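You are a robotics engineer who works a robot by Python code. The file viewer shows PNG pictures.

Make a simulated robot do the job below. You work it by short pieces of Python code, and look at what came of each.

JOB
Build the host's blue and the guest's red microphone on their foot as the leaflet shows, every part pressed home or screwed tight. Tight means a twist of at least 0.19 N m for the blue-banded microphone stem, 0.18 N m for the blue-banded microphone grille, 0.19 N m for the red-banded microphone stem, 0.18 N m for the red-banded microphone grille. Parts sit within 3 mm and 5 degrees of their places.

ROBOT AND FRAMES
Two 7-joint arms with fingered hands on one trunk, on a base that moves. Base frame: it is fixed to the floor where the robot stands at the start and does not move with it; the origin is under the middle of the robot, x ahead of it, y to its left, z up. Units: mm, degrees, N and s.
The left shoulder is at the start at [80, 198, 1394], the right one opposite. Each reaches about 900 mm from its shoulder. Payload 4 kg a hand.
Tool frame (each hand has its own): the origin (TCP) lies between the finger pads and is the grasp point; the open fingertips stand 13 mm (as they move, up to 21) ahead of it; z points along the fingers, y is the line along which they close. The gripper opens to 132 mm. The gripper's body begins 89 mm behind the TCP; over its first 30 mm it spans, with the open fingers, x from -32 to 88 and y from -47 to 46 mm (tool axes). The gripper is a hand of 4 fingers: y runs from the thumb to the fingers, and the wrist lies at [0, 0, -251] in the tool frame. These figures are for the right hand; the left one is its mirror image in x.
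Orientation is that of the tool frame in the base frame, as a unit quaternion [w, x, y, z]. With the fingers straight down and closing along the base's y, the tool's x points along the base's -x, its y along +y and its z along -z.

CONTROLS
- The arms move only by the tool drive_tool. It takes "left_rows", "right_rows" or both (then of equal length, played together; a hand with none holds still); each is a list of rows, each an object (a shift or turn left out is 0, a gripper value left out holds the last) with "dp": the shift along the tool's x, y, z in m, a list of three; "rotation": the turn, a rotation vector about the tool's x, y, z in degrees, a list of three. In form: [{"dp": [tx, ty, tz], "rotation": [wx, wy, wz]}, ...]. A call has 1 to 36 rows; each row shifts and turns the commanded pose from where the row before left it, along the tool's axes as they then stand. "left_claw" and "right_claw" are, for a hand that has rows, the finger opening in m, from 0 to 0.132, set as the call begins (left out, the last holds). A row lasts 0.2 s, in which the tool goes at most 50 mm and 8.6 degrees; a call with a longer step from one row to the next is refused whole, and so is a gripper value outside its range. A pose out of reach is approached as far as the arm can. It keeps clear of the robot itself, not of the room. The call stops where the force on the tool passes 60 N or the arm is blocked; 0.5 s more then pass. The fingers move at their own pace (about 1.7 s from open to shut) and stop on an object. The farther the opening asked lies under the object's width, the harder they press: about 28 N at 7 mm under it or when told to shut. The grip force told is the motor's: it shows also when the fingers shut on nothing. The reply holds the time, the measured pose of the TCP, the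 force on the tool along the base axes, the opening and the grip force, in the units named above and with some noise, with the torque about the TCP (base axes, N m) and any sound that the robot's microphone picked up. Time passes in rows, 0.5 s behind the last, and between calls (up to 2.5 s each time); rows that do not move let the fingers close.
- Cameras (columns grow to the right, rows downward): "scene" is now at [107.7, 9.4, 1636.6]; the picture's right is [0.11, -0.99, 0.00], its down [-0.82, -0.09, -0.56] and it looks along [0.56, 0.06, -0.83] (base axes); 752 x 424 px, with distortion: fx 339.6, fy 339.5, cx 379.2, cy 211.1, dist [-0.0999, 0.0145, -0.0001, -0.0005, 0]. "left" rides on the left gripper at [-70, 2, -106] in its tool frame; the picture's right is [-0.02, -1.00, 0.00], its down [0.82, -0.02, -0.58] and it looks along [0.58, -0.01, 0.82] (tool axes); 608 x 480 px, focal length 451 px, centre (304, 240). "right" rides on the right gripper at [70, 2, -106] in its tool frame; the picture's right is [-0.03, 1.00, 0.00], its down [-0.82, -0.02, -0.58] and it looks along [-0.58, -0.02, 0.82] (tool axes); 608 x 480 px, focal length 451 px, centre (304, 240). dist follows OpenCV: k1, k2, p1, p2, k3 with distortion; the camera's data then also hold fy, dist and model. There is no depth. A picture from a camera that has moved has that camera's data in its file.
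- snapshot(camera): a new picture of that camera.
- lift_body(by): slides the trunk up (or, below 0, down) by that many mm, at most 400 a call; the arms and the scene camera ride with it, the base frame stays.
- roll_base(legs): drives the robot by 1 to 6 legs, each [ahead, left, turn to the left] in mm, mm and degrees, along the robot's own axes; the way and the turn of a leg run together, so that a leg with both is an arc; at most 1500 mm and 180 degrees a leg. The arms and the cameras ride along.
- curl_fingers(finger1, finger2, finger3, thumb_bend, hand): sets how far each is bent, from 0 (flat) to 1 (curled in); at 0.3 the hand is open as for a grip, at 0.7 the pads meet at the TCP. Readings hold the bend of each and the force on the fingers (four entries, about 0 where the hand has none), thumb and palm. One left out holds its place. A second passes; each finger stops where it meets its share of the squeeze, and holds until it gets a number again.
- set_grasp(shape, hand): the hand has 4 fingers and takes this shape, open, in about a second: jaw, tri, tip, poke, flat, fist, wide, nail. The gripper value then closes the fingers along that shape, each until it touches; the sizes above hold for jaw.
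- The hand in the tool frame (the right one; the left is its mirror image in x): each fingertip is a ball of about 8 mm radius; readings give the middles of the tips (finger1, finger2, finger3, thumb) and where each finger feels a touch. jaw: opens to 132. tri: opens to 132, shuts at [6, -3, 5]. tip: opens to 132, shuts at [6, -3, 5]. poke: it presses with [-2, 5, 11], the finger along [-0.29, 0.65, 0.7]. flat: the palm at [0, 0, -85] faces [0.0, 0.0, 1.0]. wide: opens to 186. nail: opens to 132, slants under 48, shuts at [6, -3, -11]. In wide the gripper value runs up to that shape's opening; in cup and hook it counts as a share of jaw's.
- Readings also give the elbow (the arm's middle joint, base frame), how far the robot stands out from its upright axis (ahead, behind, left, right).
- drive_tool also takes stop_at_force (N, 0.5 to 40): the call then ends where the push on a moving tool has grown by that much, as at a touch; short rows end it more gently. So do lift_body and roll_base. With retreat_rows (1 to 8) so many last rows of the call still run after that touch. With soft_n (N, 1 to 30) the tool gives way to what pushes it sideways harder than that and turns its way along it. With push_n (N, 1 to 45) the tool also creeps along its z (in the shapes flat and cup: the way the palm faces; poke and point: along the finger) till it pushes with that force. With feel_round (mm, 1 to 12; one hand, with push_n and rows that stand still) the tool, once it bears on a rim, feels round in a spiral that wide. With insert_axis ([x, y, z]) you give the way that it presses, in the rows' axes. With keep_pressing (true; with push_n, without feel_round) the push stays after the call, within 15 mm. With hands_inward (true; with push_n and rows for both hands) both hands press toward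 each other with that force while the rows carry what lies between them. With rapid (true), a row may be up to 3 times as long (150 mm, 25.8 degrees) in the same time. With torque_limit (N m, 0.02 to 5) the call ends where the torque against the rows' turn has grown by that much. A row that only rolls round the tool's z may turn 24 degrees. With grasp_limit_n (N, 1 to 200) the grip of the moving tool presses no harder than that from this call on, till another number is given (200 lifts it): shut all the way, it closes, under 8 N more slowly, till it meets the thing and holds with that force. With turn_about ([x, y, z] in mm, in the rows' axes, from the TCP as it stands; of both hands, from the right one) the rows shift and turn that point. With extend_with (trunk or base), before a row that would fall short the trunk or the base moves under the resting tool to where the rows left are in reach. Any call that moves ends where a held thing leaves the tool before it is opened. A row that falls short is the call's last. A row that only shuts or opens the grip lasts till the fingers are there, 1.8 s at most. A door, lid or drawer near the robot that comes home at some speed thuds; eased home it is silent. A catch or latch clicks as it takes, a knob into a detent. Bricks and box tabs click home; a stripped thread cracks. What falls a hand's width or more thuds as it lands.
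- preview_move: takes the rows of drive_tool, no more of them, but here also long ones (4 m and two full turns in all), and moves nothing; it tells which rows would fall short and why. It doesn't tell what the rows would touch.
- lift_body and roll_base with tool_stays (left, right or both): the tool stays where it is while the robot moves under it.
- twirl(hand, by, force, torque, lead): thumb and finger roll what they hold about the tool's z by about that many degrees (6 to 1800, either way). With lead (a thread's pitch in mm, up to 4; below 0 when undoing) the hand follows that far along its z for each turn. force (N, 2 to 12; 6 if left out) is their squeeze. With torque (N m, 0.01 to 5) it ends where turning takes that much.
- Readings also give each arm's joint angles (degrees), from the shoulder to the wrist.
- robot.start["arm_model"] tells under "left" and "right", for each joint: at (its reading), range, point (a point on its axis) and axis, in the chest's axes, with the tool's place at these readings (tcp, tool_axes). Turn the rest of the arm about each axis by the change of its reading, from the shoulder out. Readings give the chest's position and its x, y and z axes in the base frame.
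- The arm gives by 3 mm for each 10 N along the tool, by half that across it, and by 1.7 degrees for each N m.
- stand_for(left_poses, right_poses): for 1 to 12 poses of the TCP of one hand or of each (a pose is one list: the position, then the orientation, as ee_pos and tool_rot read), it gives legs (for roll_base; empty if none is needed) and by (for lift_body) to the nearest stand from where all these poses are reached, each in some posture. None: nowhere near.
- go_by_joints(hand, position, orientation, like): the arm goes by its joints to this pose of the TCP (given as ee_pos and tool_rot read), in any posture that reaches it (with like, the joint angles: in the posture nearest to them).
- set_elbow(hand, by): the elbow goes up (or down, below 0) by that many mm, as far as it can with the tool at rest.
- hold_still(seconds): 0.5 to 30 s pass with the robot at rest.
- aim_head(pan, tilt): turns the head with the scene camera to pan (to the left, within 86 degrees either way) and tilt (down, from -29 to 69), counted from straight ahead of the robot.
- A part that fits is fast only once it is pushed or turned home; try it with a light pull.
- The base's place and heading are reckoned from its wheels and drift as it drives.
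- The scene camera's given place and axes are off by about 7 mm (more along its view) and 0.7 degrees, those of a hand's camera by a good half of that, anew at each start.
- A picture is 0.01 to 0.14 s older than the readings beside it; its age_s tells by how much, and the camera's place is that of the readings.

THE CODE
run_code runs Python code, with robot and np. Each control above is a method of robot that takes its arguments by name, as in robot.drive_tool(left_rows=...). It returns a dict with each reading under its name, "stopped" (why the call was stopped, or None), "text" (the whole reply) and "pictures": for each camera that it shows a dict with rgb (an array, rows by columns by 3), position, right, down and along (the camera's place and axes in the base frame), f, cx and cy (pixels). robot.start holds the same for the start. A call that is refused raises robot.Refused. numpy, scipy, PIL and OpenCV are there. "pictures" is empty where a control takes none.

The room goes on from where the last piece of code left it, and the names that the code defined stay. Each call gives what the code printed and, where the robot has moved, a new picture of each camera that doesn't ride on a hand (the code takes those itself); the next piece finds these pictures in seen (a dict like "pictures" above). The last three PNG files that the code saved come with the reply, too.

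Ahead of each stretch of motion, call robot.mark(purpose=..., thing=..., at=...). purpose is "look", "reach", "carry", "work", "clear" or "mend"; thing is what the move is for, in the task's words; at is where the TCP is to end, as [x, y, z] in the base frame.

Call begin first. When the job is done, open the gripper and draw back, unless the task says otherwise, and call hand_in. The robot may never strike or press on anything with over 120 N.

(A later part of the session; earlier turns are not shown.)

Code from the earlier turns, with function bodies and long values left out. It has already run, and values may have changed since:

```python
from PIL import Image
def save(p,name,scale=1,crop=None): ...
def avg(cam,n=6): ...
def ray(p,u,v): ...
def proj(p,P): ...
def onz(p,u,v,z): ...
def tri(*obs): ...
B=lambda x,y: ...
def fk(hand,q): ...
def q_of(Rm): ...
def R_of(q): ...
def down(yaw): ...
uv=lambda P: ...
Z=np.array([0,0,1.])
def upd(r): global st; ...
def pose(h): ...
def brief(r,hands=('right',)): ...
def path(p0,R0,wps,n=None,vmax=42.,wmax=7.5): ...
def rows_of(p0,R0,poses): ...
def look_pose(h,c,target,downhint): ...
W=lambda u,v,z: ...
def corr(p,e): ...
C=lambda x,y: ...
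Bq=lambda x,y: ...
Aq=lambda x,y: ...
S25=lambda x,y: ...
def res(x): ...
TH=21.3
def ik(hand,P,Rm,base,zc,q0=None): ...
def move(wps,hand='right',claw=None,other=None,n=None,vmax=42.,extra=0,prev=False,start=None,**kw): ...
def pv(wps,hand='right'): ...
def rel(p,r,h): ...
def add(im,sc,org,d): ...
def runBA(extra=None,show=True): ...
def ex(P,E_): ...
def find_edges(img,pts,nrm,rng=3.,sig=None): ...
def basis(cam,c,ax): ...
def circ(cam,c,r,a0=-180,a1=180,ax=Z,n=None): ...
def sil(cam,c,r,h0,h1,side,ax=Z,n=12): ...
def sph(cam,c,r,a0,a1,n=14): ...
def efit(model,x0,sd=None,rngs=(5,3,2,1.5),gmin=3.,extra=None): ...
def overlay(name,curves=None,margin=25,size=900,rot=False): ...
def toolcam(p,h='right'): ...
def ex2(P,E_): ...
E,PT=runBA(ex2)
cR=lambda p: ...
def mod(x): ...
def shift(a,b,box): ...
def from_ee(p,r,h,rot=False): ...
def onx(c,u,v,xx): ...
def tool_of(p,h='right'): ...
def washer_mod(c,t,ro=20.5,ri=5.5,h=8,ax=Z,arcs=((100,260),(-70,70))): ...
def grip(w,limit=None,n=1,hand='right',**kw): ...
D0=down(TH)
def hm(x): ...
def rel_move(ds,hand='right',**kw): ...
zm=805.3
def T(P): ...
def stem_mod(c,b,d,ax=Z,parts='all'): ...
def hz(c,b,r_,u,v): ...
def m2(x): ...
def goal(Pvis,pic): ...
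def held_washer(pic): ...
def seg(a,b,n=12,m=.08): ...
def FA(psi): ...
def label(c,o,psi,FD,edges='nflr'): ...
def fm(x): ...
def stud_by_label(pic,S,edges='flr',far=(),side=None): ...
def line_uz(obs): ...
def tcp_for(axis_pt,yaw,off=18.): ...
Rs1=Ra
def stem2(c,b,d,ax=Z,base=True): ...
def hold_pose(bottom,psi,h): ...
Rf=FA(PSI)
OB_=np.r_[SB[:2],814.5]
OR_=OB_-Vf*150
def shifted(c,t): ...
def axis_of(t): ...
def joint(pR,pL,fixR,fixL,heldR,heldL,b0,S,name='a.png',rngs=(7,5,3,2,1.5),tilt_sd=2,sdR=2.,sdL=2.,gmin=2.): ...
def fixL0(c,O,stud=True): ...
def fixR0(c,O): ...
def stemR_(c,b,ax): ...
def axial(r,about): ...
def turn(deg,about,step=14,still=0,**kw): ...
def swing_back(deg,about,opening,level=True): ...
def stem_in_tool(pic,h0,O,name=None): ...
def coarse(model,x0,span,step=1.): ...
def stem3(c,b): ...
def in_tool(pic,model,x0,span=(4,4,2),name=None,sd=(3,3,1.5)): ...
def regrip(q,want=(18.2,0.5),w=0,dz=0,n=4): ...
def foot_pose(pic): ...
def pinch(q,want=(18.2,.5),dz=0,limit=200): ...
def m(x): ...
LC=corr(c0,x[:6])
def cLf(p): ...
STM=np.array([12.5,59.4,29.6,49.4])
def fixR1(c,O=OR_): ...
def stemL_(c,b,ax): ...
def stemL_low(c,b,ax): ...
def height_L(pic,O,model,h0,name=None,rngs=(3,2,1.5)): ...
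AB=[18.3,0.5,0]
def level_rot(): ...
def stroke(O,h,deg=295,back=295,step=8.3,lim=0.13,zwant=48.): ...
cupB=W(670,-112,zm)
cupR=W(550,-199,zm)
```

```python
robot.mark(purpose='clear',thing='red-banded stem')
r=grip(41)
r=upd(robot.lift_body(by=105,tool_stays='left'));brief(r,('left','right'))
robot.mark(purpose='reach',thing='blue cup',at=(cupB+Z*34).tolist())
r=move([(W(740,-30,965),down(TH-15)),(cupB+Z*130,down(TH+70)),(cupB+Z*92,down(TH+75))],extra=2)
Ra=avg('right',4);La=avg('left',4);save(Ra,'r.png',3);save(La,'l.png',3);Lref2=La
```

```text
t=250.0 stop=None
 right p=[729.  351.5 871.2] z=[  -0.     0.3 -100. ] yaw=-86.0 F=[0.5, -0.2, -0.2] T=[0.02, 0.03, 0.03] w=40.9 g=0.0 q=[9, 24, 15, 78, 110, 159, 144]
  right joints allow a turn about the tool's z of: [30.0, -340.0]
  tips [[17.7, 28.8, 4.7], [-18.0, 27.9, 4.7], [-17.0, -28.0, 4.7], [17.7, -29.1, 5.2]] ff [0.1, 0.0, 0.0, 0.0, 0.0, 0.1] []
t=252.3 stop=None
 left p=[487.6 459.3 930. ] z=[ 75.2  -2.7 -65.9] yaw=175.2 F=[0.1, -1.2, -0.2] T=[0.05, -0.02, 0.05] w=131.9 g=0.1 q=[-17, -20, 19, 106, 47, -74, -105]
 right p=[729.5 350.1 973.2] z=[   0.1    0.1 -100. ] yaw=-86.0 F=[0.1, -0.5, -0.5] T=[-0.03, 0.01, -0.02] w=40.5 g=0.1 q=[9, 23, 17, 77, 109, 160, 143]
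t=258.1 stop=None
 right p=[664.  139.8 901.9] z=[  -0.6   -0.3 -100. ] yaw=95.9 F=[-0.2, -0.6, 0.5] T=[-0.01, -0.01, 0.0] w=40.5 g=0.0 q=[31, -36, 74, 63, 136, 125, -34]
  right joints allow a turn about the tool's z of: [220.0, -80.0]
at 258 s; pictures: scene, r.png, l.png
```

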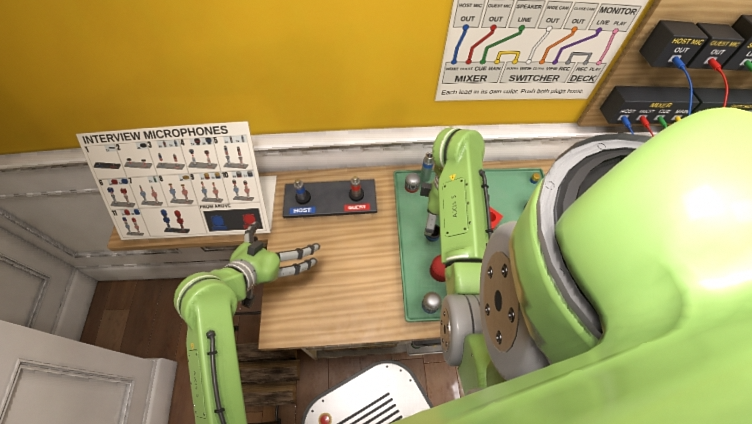

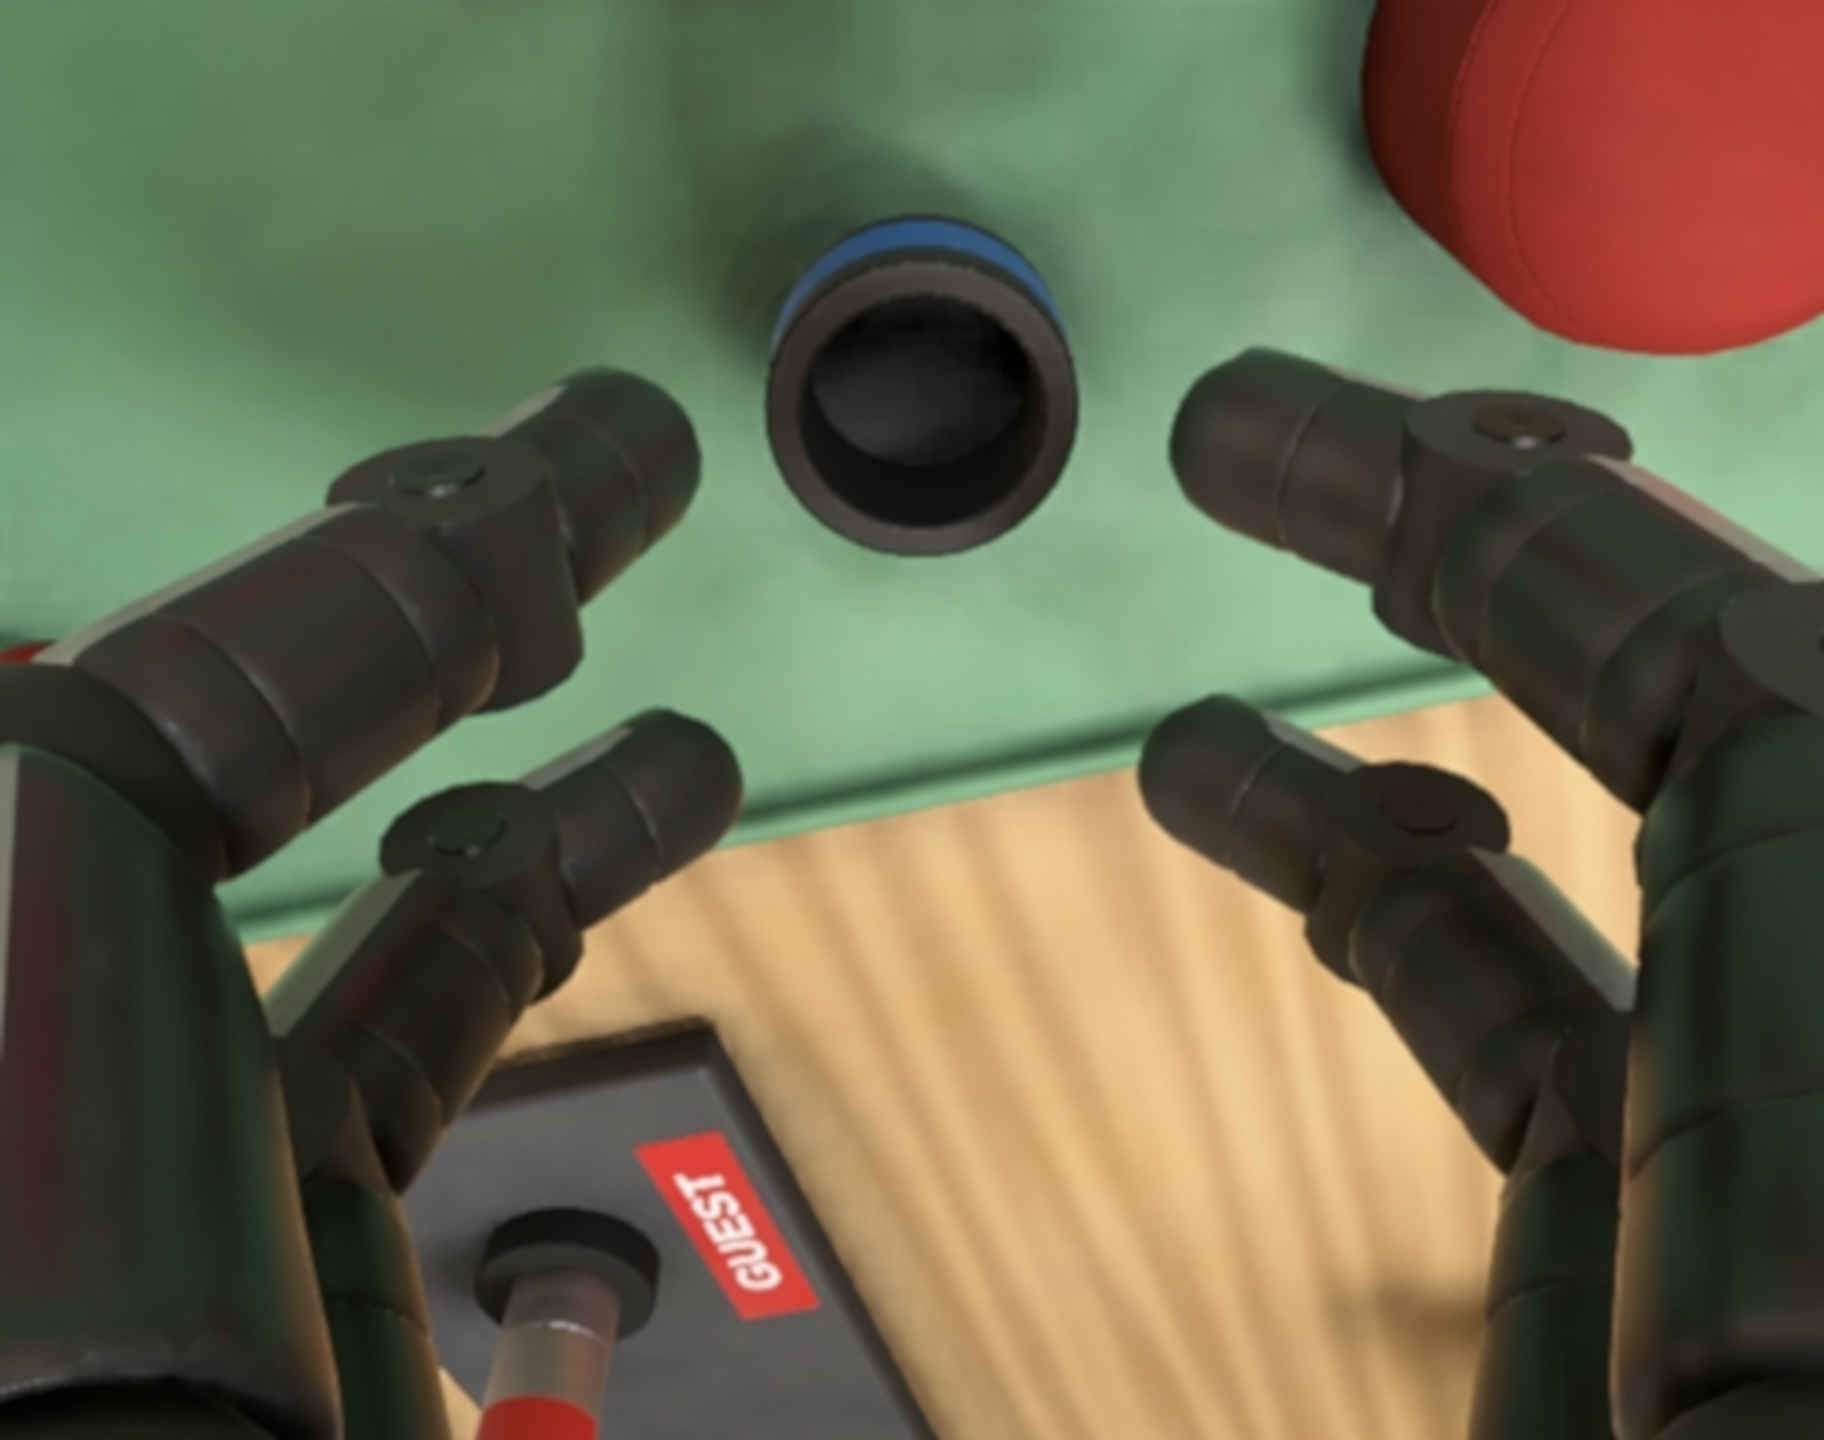

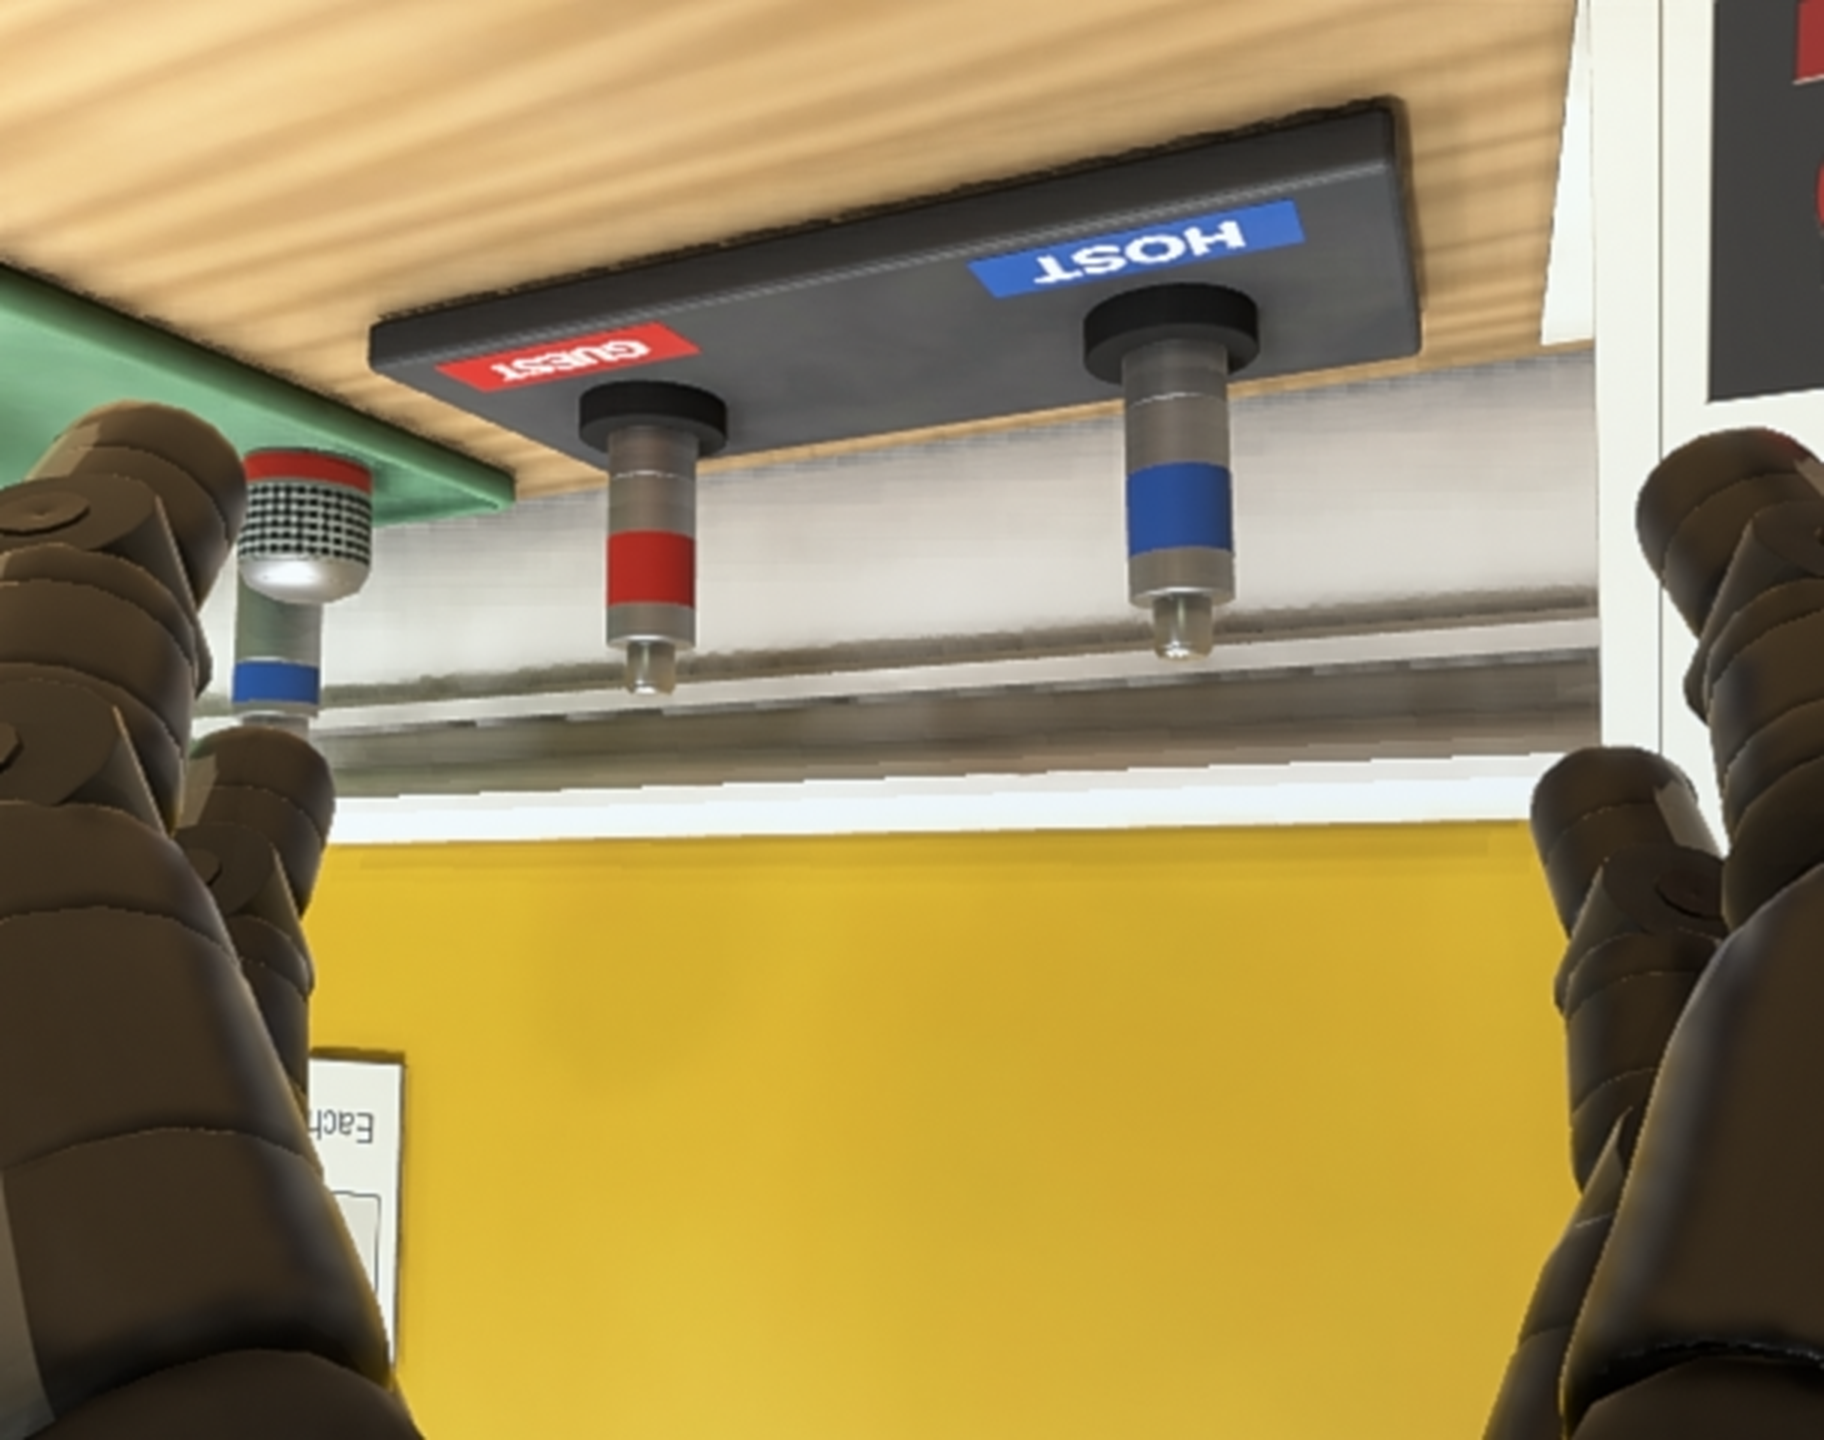

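```python
def stem_built(c,O,top=True):
    b=O+Z*10
    return [(c,circ(c,b+Z*STM[2],12.45,-60,60)),(c,circ(c,b+Z*STM[3],12.45,-60,60))]+[(c,sil(c,b,12.45,8,55,s,n=20)) for s in(1,-1)]
def recal(pic,extra=lambda c:[]):
    global LC
    c0=cLf(pic)
    f=lambda c:fixL0(c,OR_,False)+stem_built(c,OB_)+stem_built(c,OR_)+extra(c)
    x=efit(lambda x:f(corr(c0,x)),np.zeros(6),sd=[2,2,2,.3,.3,.3],rngs=(4,3,2,1.5,1.2),gmin=2);print('recal',x,efit.q);LC=corr(c0,x)
recal(La)
c=cR(Ra);cs=cR(Rs1)
def m(x):
    ro,ri,H,b0,b1,rn,hf=x[4:];b=np.r_[x[:2],zm];b2=np.r_[x[2:4],zm]
    return [(c,circ(c,b+Z*H,ro,90,270)),(c,circ(c,b+Z*H,ri,90,270)),(c,circ(c,b+Z*b0,ro,-45,45)),(c,circ(c,b+Z*b1,ro,-50,50)),(c,circ(c,b+Z*hf,ri,130,230)),
            (cs,circ(cs,b2+Z*H,ro,100,230)),(cs,circ(cs,b2+Z*H,ri)),(cs,circ(cs,b2+Z*b0,ro,-60,60)),(cs,circ(cs,b2+Z*b1,ro,-60,60)),(cs,circ(cs,b2,rn,-70,70))]
H0=38;p1=onz(c,922/3,408/3,zm+H0);p2=onz(cs,1082/3,1333/3,zm+H0);print(uv(p1),uv(p2))
x=efit(m,[*p1[:2],*p2[:2],20,15.5,H0,21,33,12,19],sd=[3,3,3,3,1,1,3,3,3,2,3],rngs=(5,4,3,2,1.5),gmin=1.5,extra=lambda x:(x[:2]-x[2:4])/1.5);print(x,efit.q);overlay('a.png',size=700)
CUP=x[4:].copy();cupB=np.r_[x[:2],zm]
```

```text
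recal [ 0.64  1.11  0.05  0.22 -0.05 -0.15] n=224/228 med=0.12 in=0.99
[ 670.65 -111.28  843.3 ] [ 670.13 -113.03  843.3 ]
[665.26 140.98 665.58 139.24  19.91  15.47  38.44  23.53  34.    11.4   18.83] n=213/213 med=0.14 in=0.83
at 258 s; pictures: a.png
```

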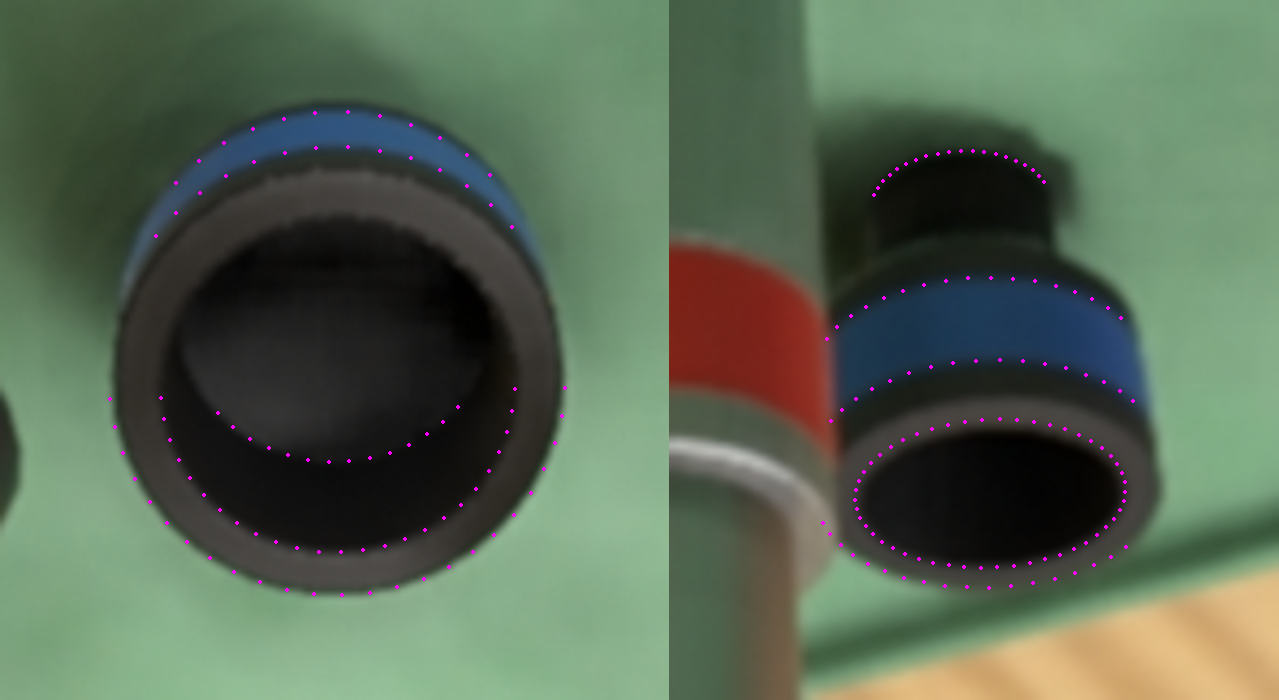

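```python
def cup_mod(c,b,ax=Z,floor=True):
    ro,ri,H,b0,b1,rn,hf=CUP
    o=[(c,circ(c,b+ax*H,ro,85,120,ax=ax)),(c,circ(c,b+ax*H,ro,-120,-85,ax=ax)),(c,circ(c,b+ax*H,ro,160,200,ax=ax)),(c,circ(c,b+ax*H,ri,90,270,ax=ax)),(c,circ(c,b+ax*H,ri,-60,60,ax=ax)),(c,circ(c,b+ax*b0,ro,-22,22,ax=ax)),(c,circ(c,b+ax*b1,ro,-22,22,ax=ax))]
    return o
Dg=down(TH+75);g=goal(cupB+Z*35,Ra)
r=move([(g,Dg)],vmax=20,extra=1)
Ra=avg('right',3);q,x=in_tool(Ra,cup_mod,cupB,span=(3,3,1),name='a.png')
r=pinch(q,want=(0,0.5))
Rb_=avg('right',3);q,x=in_tool(Rb_,cup_mod,x,span=(2,2,1),name='b.png')
```

```text
t=259.3 stop=None
 right p=[664.4 140.8 840.7] z=[  -0.1   -0.1 -100. ] yaw=96.3 F=[-0.4, -1.2, -1.0] T=[0.0, 0.01, 0.0] w=40.5 g=0.1 q=[31, -31, 63, 61, 143, 113, -28]
  right joints allow a turn about the tool's z of: [210.0, -150.0]
seen at [663.96 140.06 805.46] in tool [ 0.07  0.28 33.95] n=60/69 med=0.32 in=0.72
t=261.5 stop=None
 right p=[664.2 140.8 840.5] z=[   0.   -0. -100.] yaw=96.3 F=[0.1, -0.3, 0.2] T=[0.0, -0.02, -0.02] w=20.4 g=19.0 q=[31, -32, 63, 61, 143, 113, -28]
  right joints allow a turn about the tool's z of: [210.0, -150.0]
  ff [18.5, 17.2, 16.2, 0.0, 16.0, 0.0] [[17.7, 14.6, 3.9], [-17.3, 14.8, 4.0], [-18.6, -15.9, 4.1], [19.2, -15.4, 4.8]]
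seen at [664.21 140.69 806.25] in tool [-0.46 -0.13 32.97] n=66/69 med=0.35 in=0.68
at 262 s; pictures: scene, a.png, b.png
```

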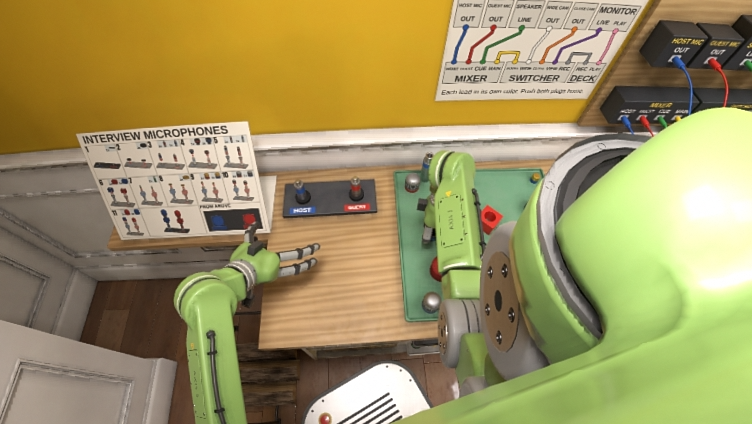

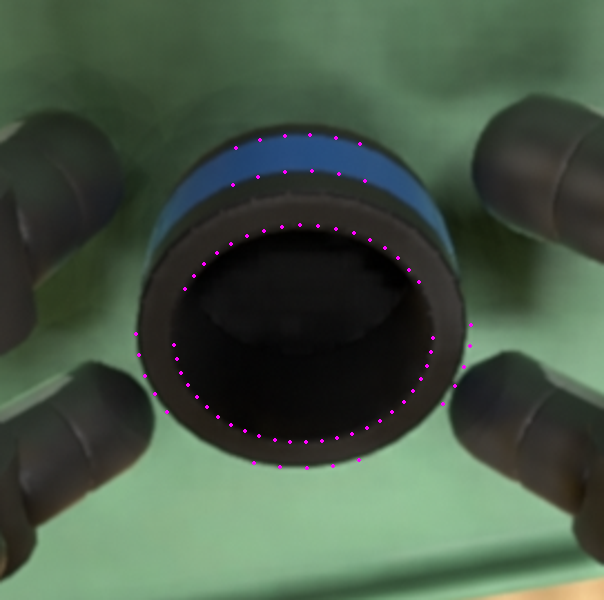

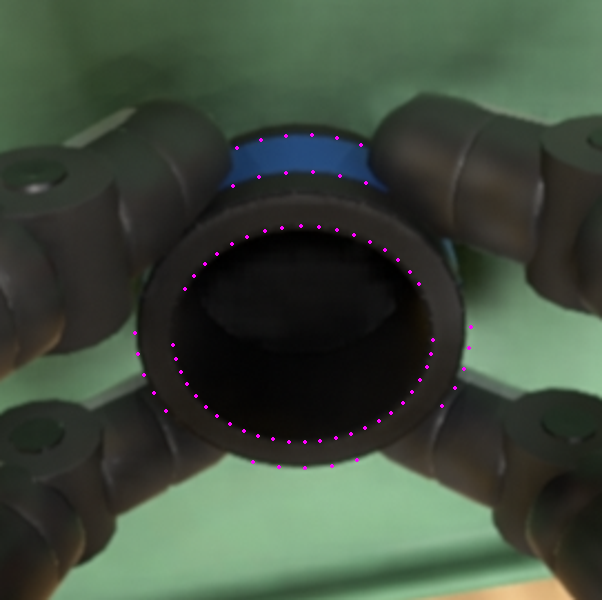

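```python
def hp4(bottom,psi,h,off=0.):
    Rm=down(TH+psi);return np.array(bottom,float)-Rm@[off,0,h],Rm
robot.mark(purpose='carry',thing='blue cup onto the blue-banded stem',at=hp4(OB_+Z*70,100,33.5)[0].tolist())
p,Rm=pose('right')
wps=[(p+Z*35,Rm),hp4(W(690,-80,880),78,33.5),hp4(W(750,60,915),88,33.5),hp4(W(800,190,920),98,33.5),hp4(OB_+Z*102,100,33.5),hp4(OB_+Z*93,100,33.5)]
r=move(wps,extra=2,vmax=36)
Ra=avg('right',4);La=avg('left',4);save(Ra,'r.png',2);save(La,'l.png',5,(290,130,500,330));print(r['chest position'])
```

```text
t=265.3 stop=None
 right p=[675.5 511.9 940.3] z=[   0.2   -0.1 -100. ] yaw=121.4 F=[0.2, -0.4, -0.5] T=[0.03, 0.04, 0.01] w=20.2 g=27.7 q=[-7, 34, 33, 27, 142, 114, -16]
  right joints allow a turn about the tool's z of: [190.0, -160.0]
[142.4, 134.3, 1382.7]
at 265 s; pictures: scene, r.png, l.png
```

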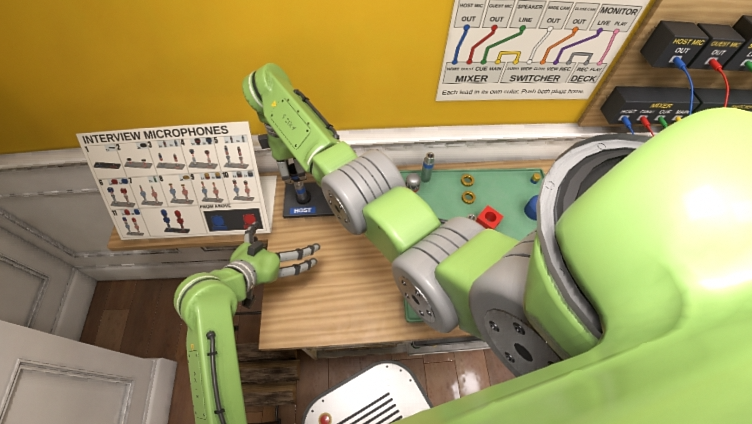

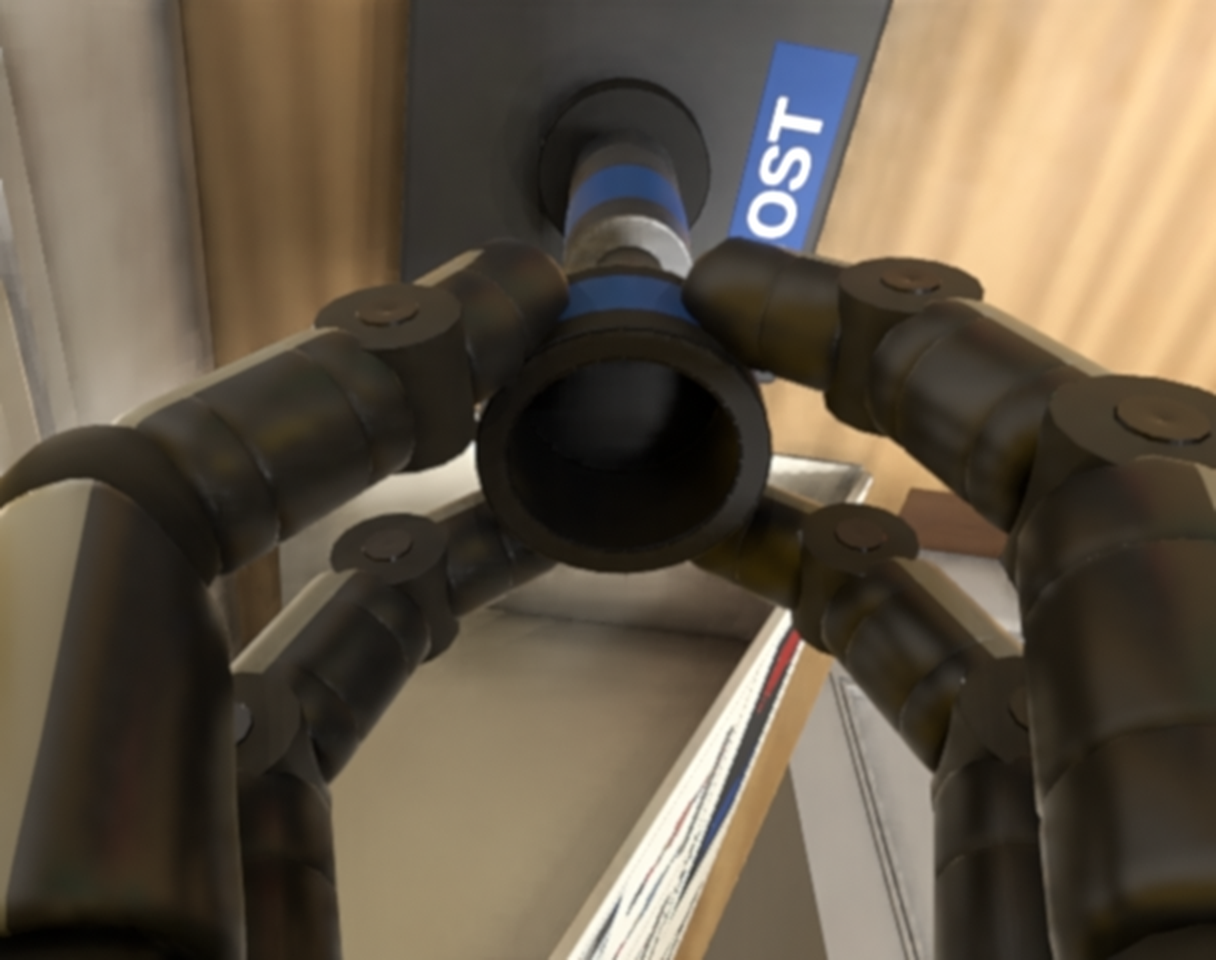

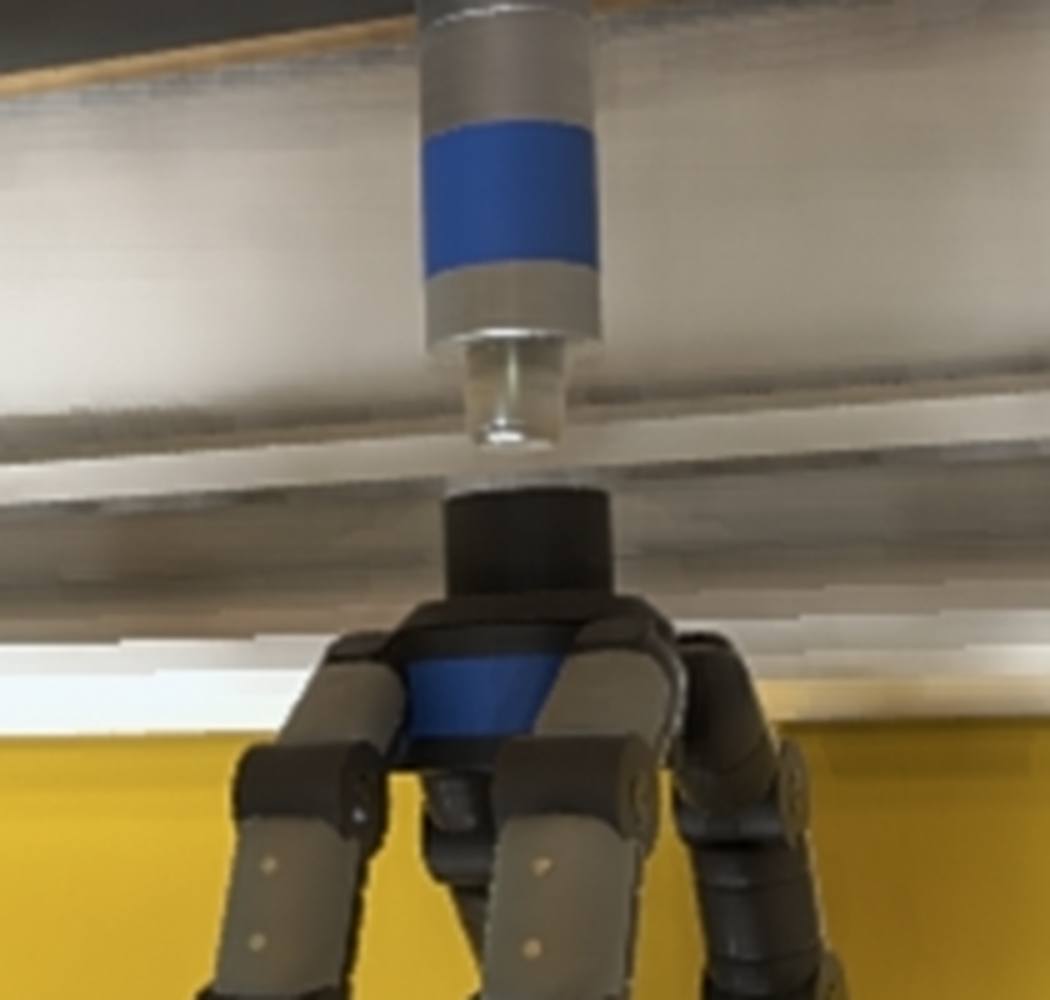

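```python
def fixR_stem(c,O,lab=(-35,10)):
    P=lambda a,b,z=.1:O+Rf@[a,b,z];b=O+Z*10
    return [(c,seg(P(-30,lab[0]),P(-30,lab[1]))),(c,seg(P(-50,lab[0]),P(-50,lab[1]))),(c,seg(P(-30,-35.05),P(-50,-35.05),8)),(c,circ(c,b+Z*STM[2],12.45,-55,55)),(c,circ(c,b+Z*STM[3],12.45,-55,55)),(c,circ(c,b+Z*(STM[1]+.3),12.2,-50,50))]+[(c,sil(c,b,12.45,28,56,s)) for s in(1,-1)]
fixL_stem=lambda c:fixL0(c,OR_,False)+stem_built(c,OB_)+stem_built(c,OR_)
def cupL(c,b,ax): return [(c,circ(c,b,11.8,-65,65,ax=ax))]+[(c,sil(c,b,11.8,1.5,13,s,ax=ax)) for s in(1,-1)]
tp,tR=tool_of(Ra)
d,ax=joint(Ra,La,lambda c:fixR_stem(c,OB_),fixL_stem,lambda c,b,ax:cup_mod(c,b,ax),cupL,tp+tR@[-.3,.1,33.5],OB_,sdL=.7,tilt_sd=.5,rngs=(5,4,3,2,1.5))
```

```text
camR [ 0.36 -0.17 -0.77] camL [-0.42  0.76  0.24] | held rel. to axis (u,v,z): [ 3.09  0.63 91.25] tilt [-2.87 -0.16] n=428/439 med=0.19 in=0.83
in tool [-0.75 -1.98 34.03]
at 265 s; pictures: a.png
```

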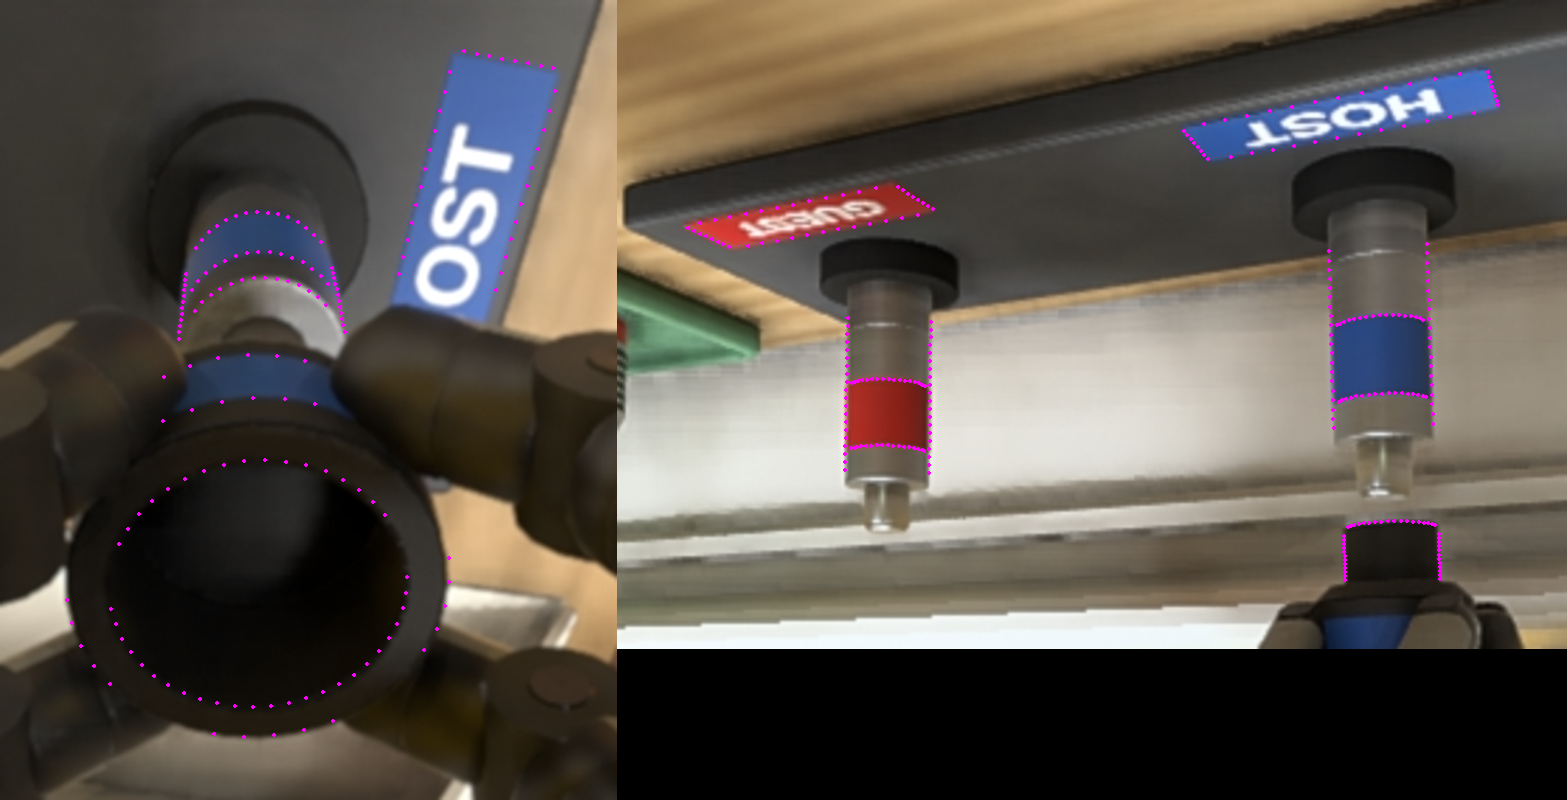

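```python
c=corr(toolcam(Rb_),E['right']);c2=corr(toolcam(Ra),E['right'])
def rim(cam):
    def m(x): return [(cam,circ(cam,x[:3],x[3],90,270,ax=-Z)),(cam,circ(cam,x[:3],x[3],-60,60,ax=-Z))]
    return efit(m,[-.4,0,-5,15.4],sd=[2,2,2,.01],rngs=(4,3,2,1.5),gmin=1)
print(rim(c),efit.q,rim(c2),efit.q)
d,ax=joint(Ra,La,lambda c:fixR_stem(c,OB_),fixL_stem,lambda c,b,ax:cup_mod(c,b,ax),cupL,tp+tR@[-.3,.1,33.5],OB_,sdL=.7,tilt_sd=.03,rngs=(5,4,3,2,1.5))
Image.fromarray(np.hstack([Rb_['rgb'][110:300,220:400],Ra['rgb'][110:300,220:400]])).point(lambda v:int(255*(v/255)**.55)).resize((1800,950),Image.BICUBIC).save('b.png')
```

```text
[-0.93 -0.32 -4.98 15.4 ] n=42/42 med=0.23 in=0.79 [-0.77 -0.24 -5.41 15.4 ] n=39/42 med=0.24 in=0.79
camR [ 0.42 -0.26 -0.51] camL [-0.49  0.78  0.27] | held rel. to axis (u,v,z): [ 1.29  1.04 91.07] tilt [-0.    0.02] n=424/439 med=0.19 in=0.83
in tool [-1.61 -0.27 34.48]
at 265 s; pictures: a.png, b.png
```

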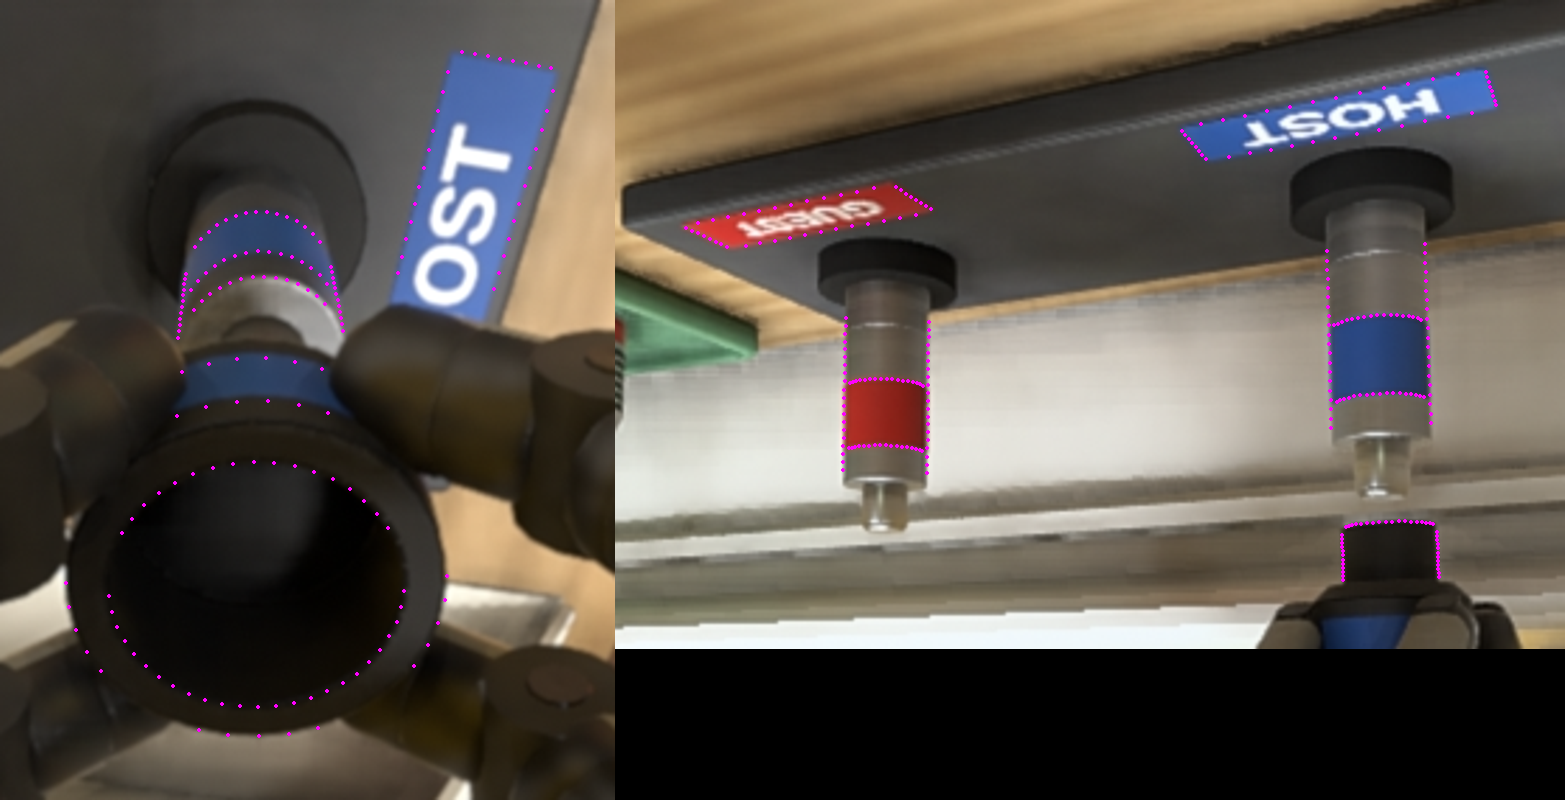

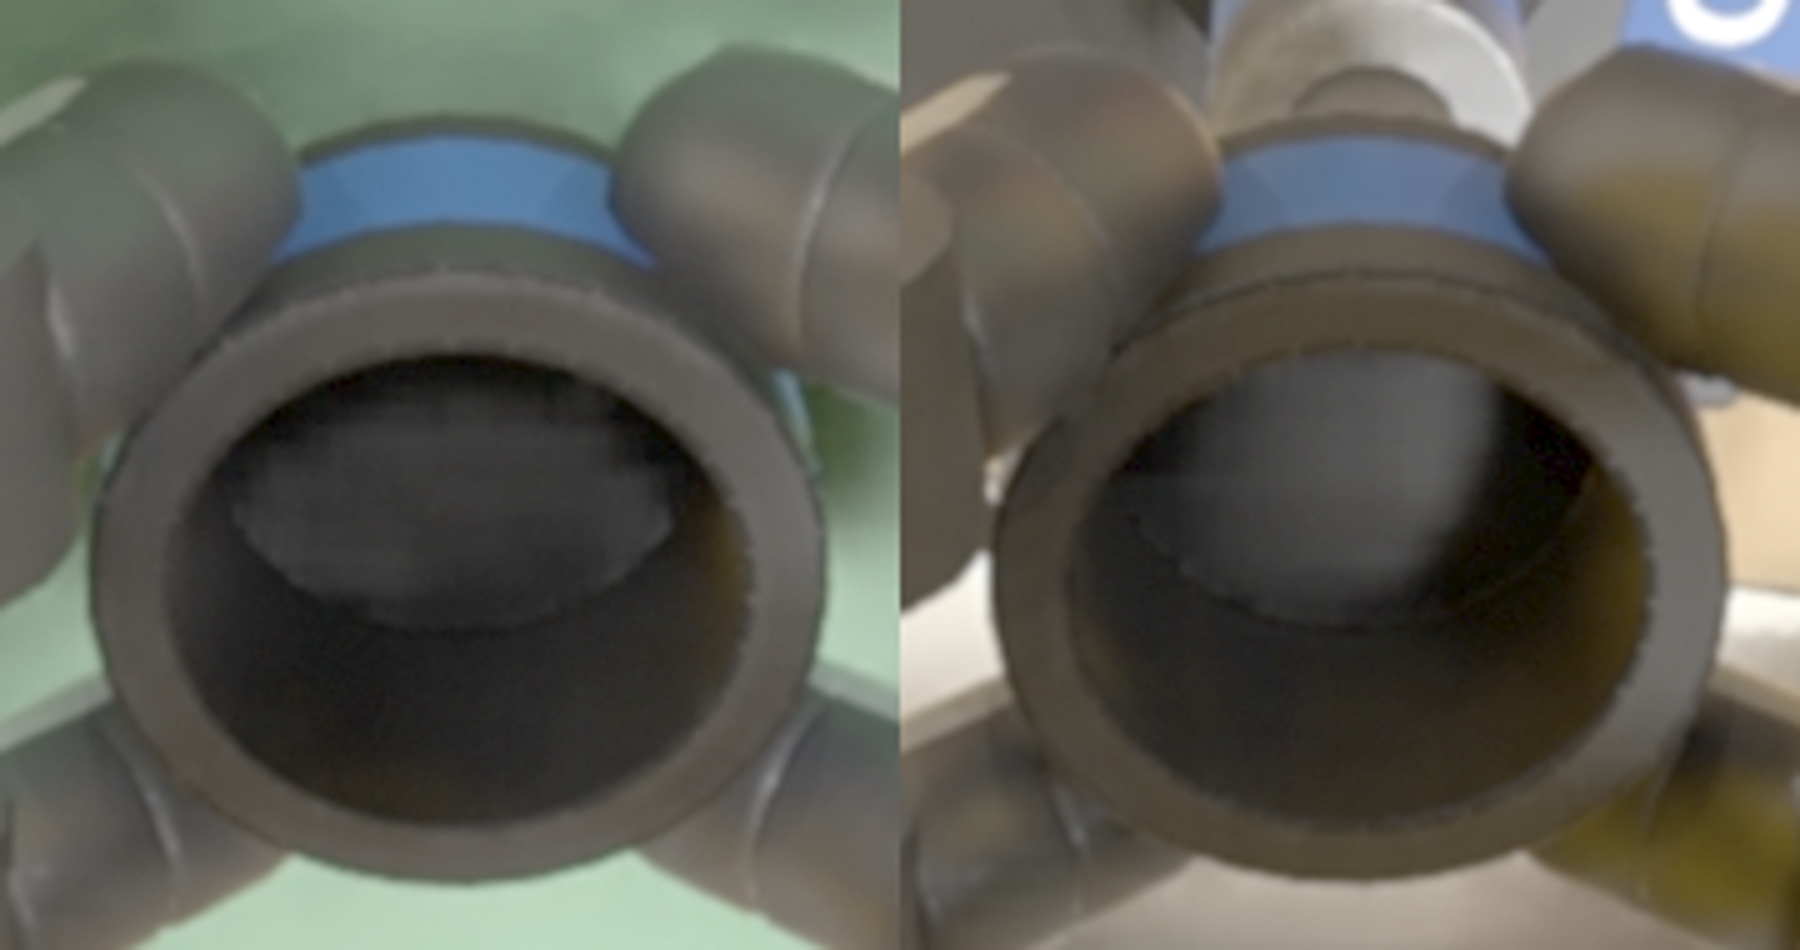

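```python
dd=-d*[1,1,0]
r=rel_move([dd-Z*2,-Z*3]+[-Z*3]*6,stop_at_force=6)
def cupL_h(c,b,ax): return [(c,circ(c,b+ax*CUP[3],19.7,-25,5,ax=ax)),(c,circ(c,b,11.8,-65,65,ax=ax))]+[(c,sil(c,b,11.8,1.5,13,s,ax=ax)) for s in(1,-1)]
La=avg('left',4);save(La,'l.png',5,(290,130,500,330));h=height_L(La,OB_,cupL,91.07-(940.3-r['right_ee_pos'][2]))
```

```text
t=267.4 stop=None
 right p=[674.6 510.8 920.4] z=[   0.5    0.2 -100. ] yaw=121.3 F=[-1.5, 1.0, 4.3] T=[0.0, 0.05, -0.03] w=20.2 g=27.8 q=[-8, 34, 30, 27, 144, 111, -14]
  right joints allow a turn about the tool's z of: [190.0, -160.0]
height 69.72 side -0.06 tilt 0.94 cam [-0.7   0.43  0.53] n=117/122 med=0.15 in=0.97
at 267 s; pictures: scene, l.png
```

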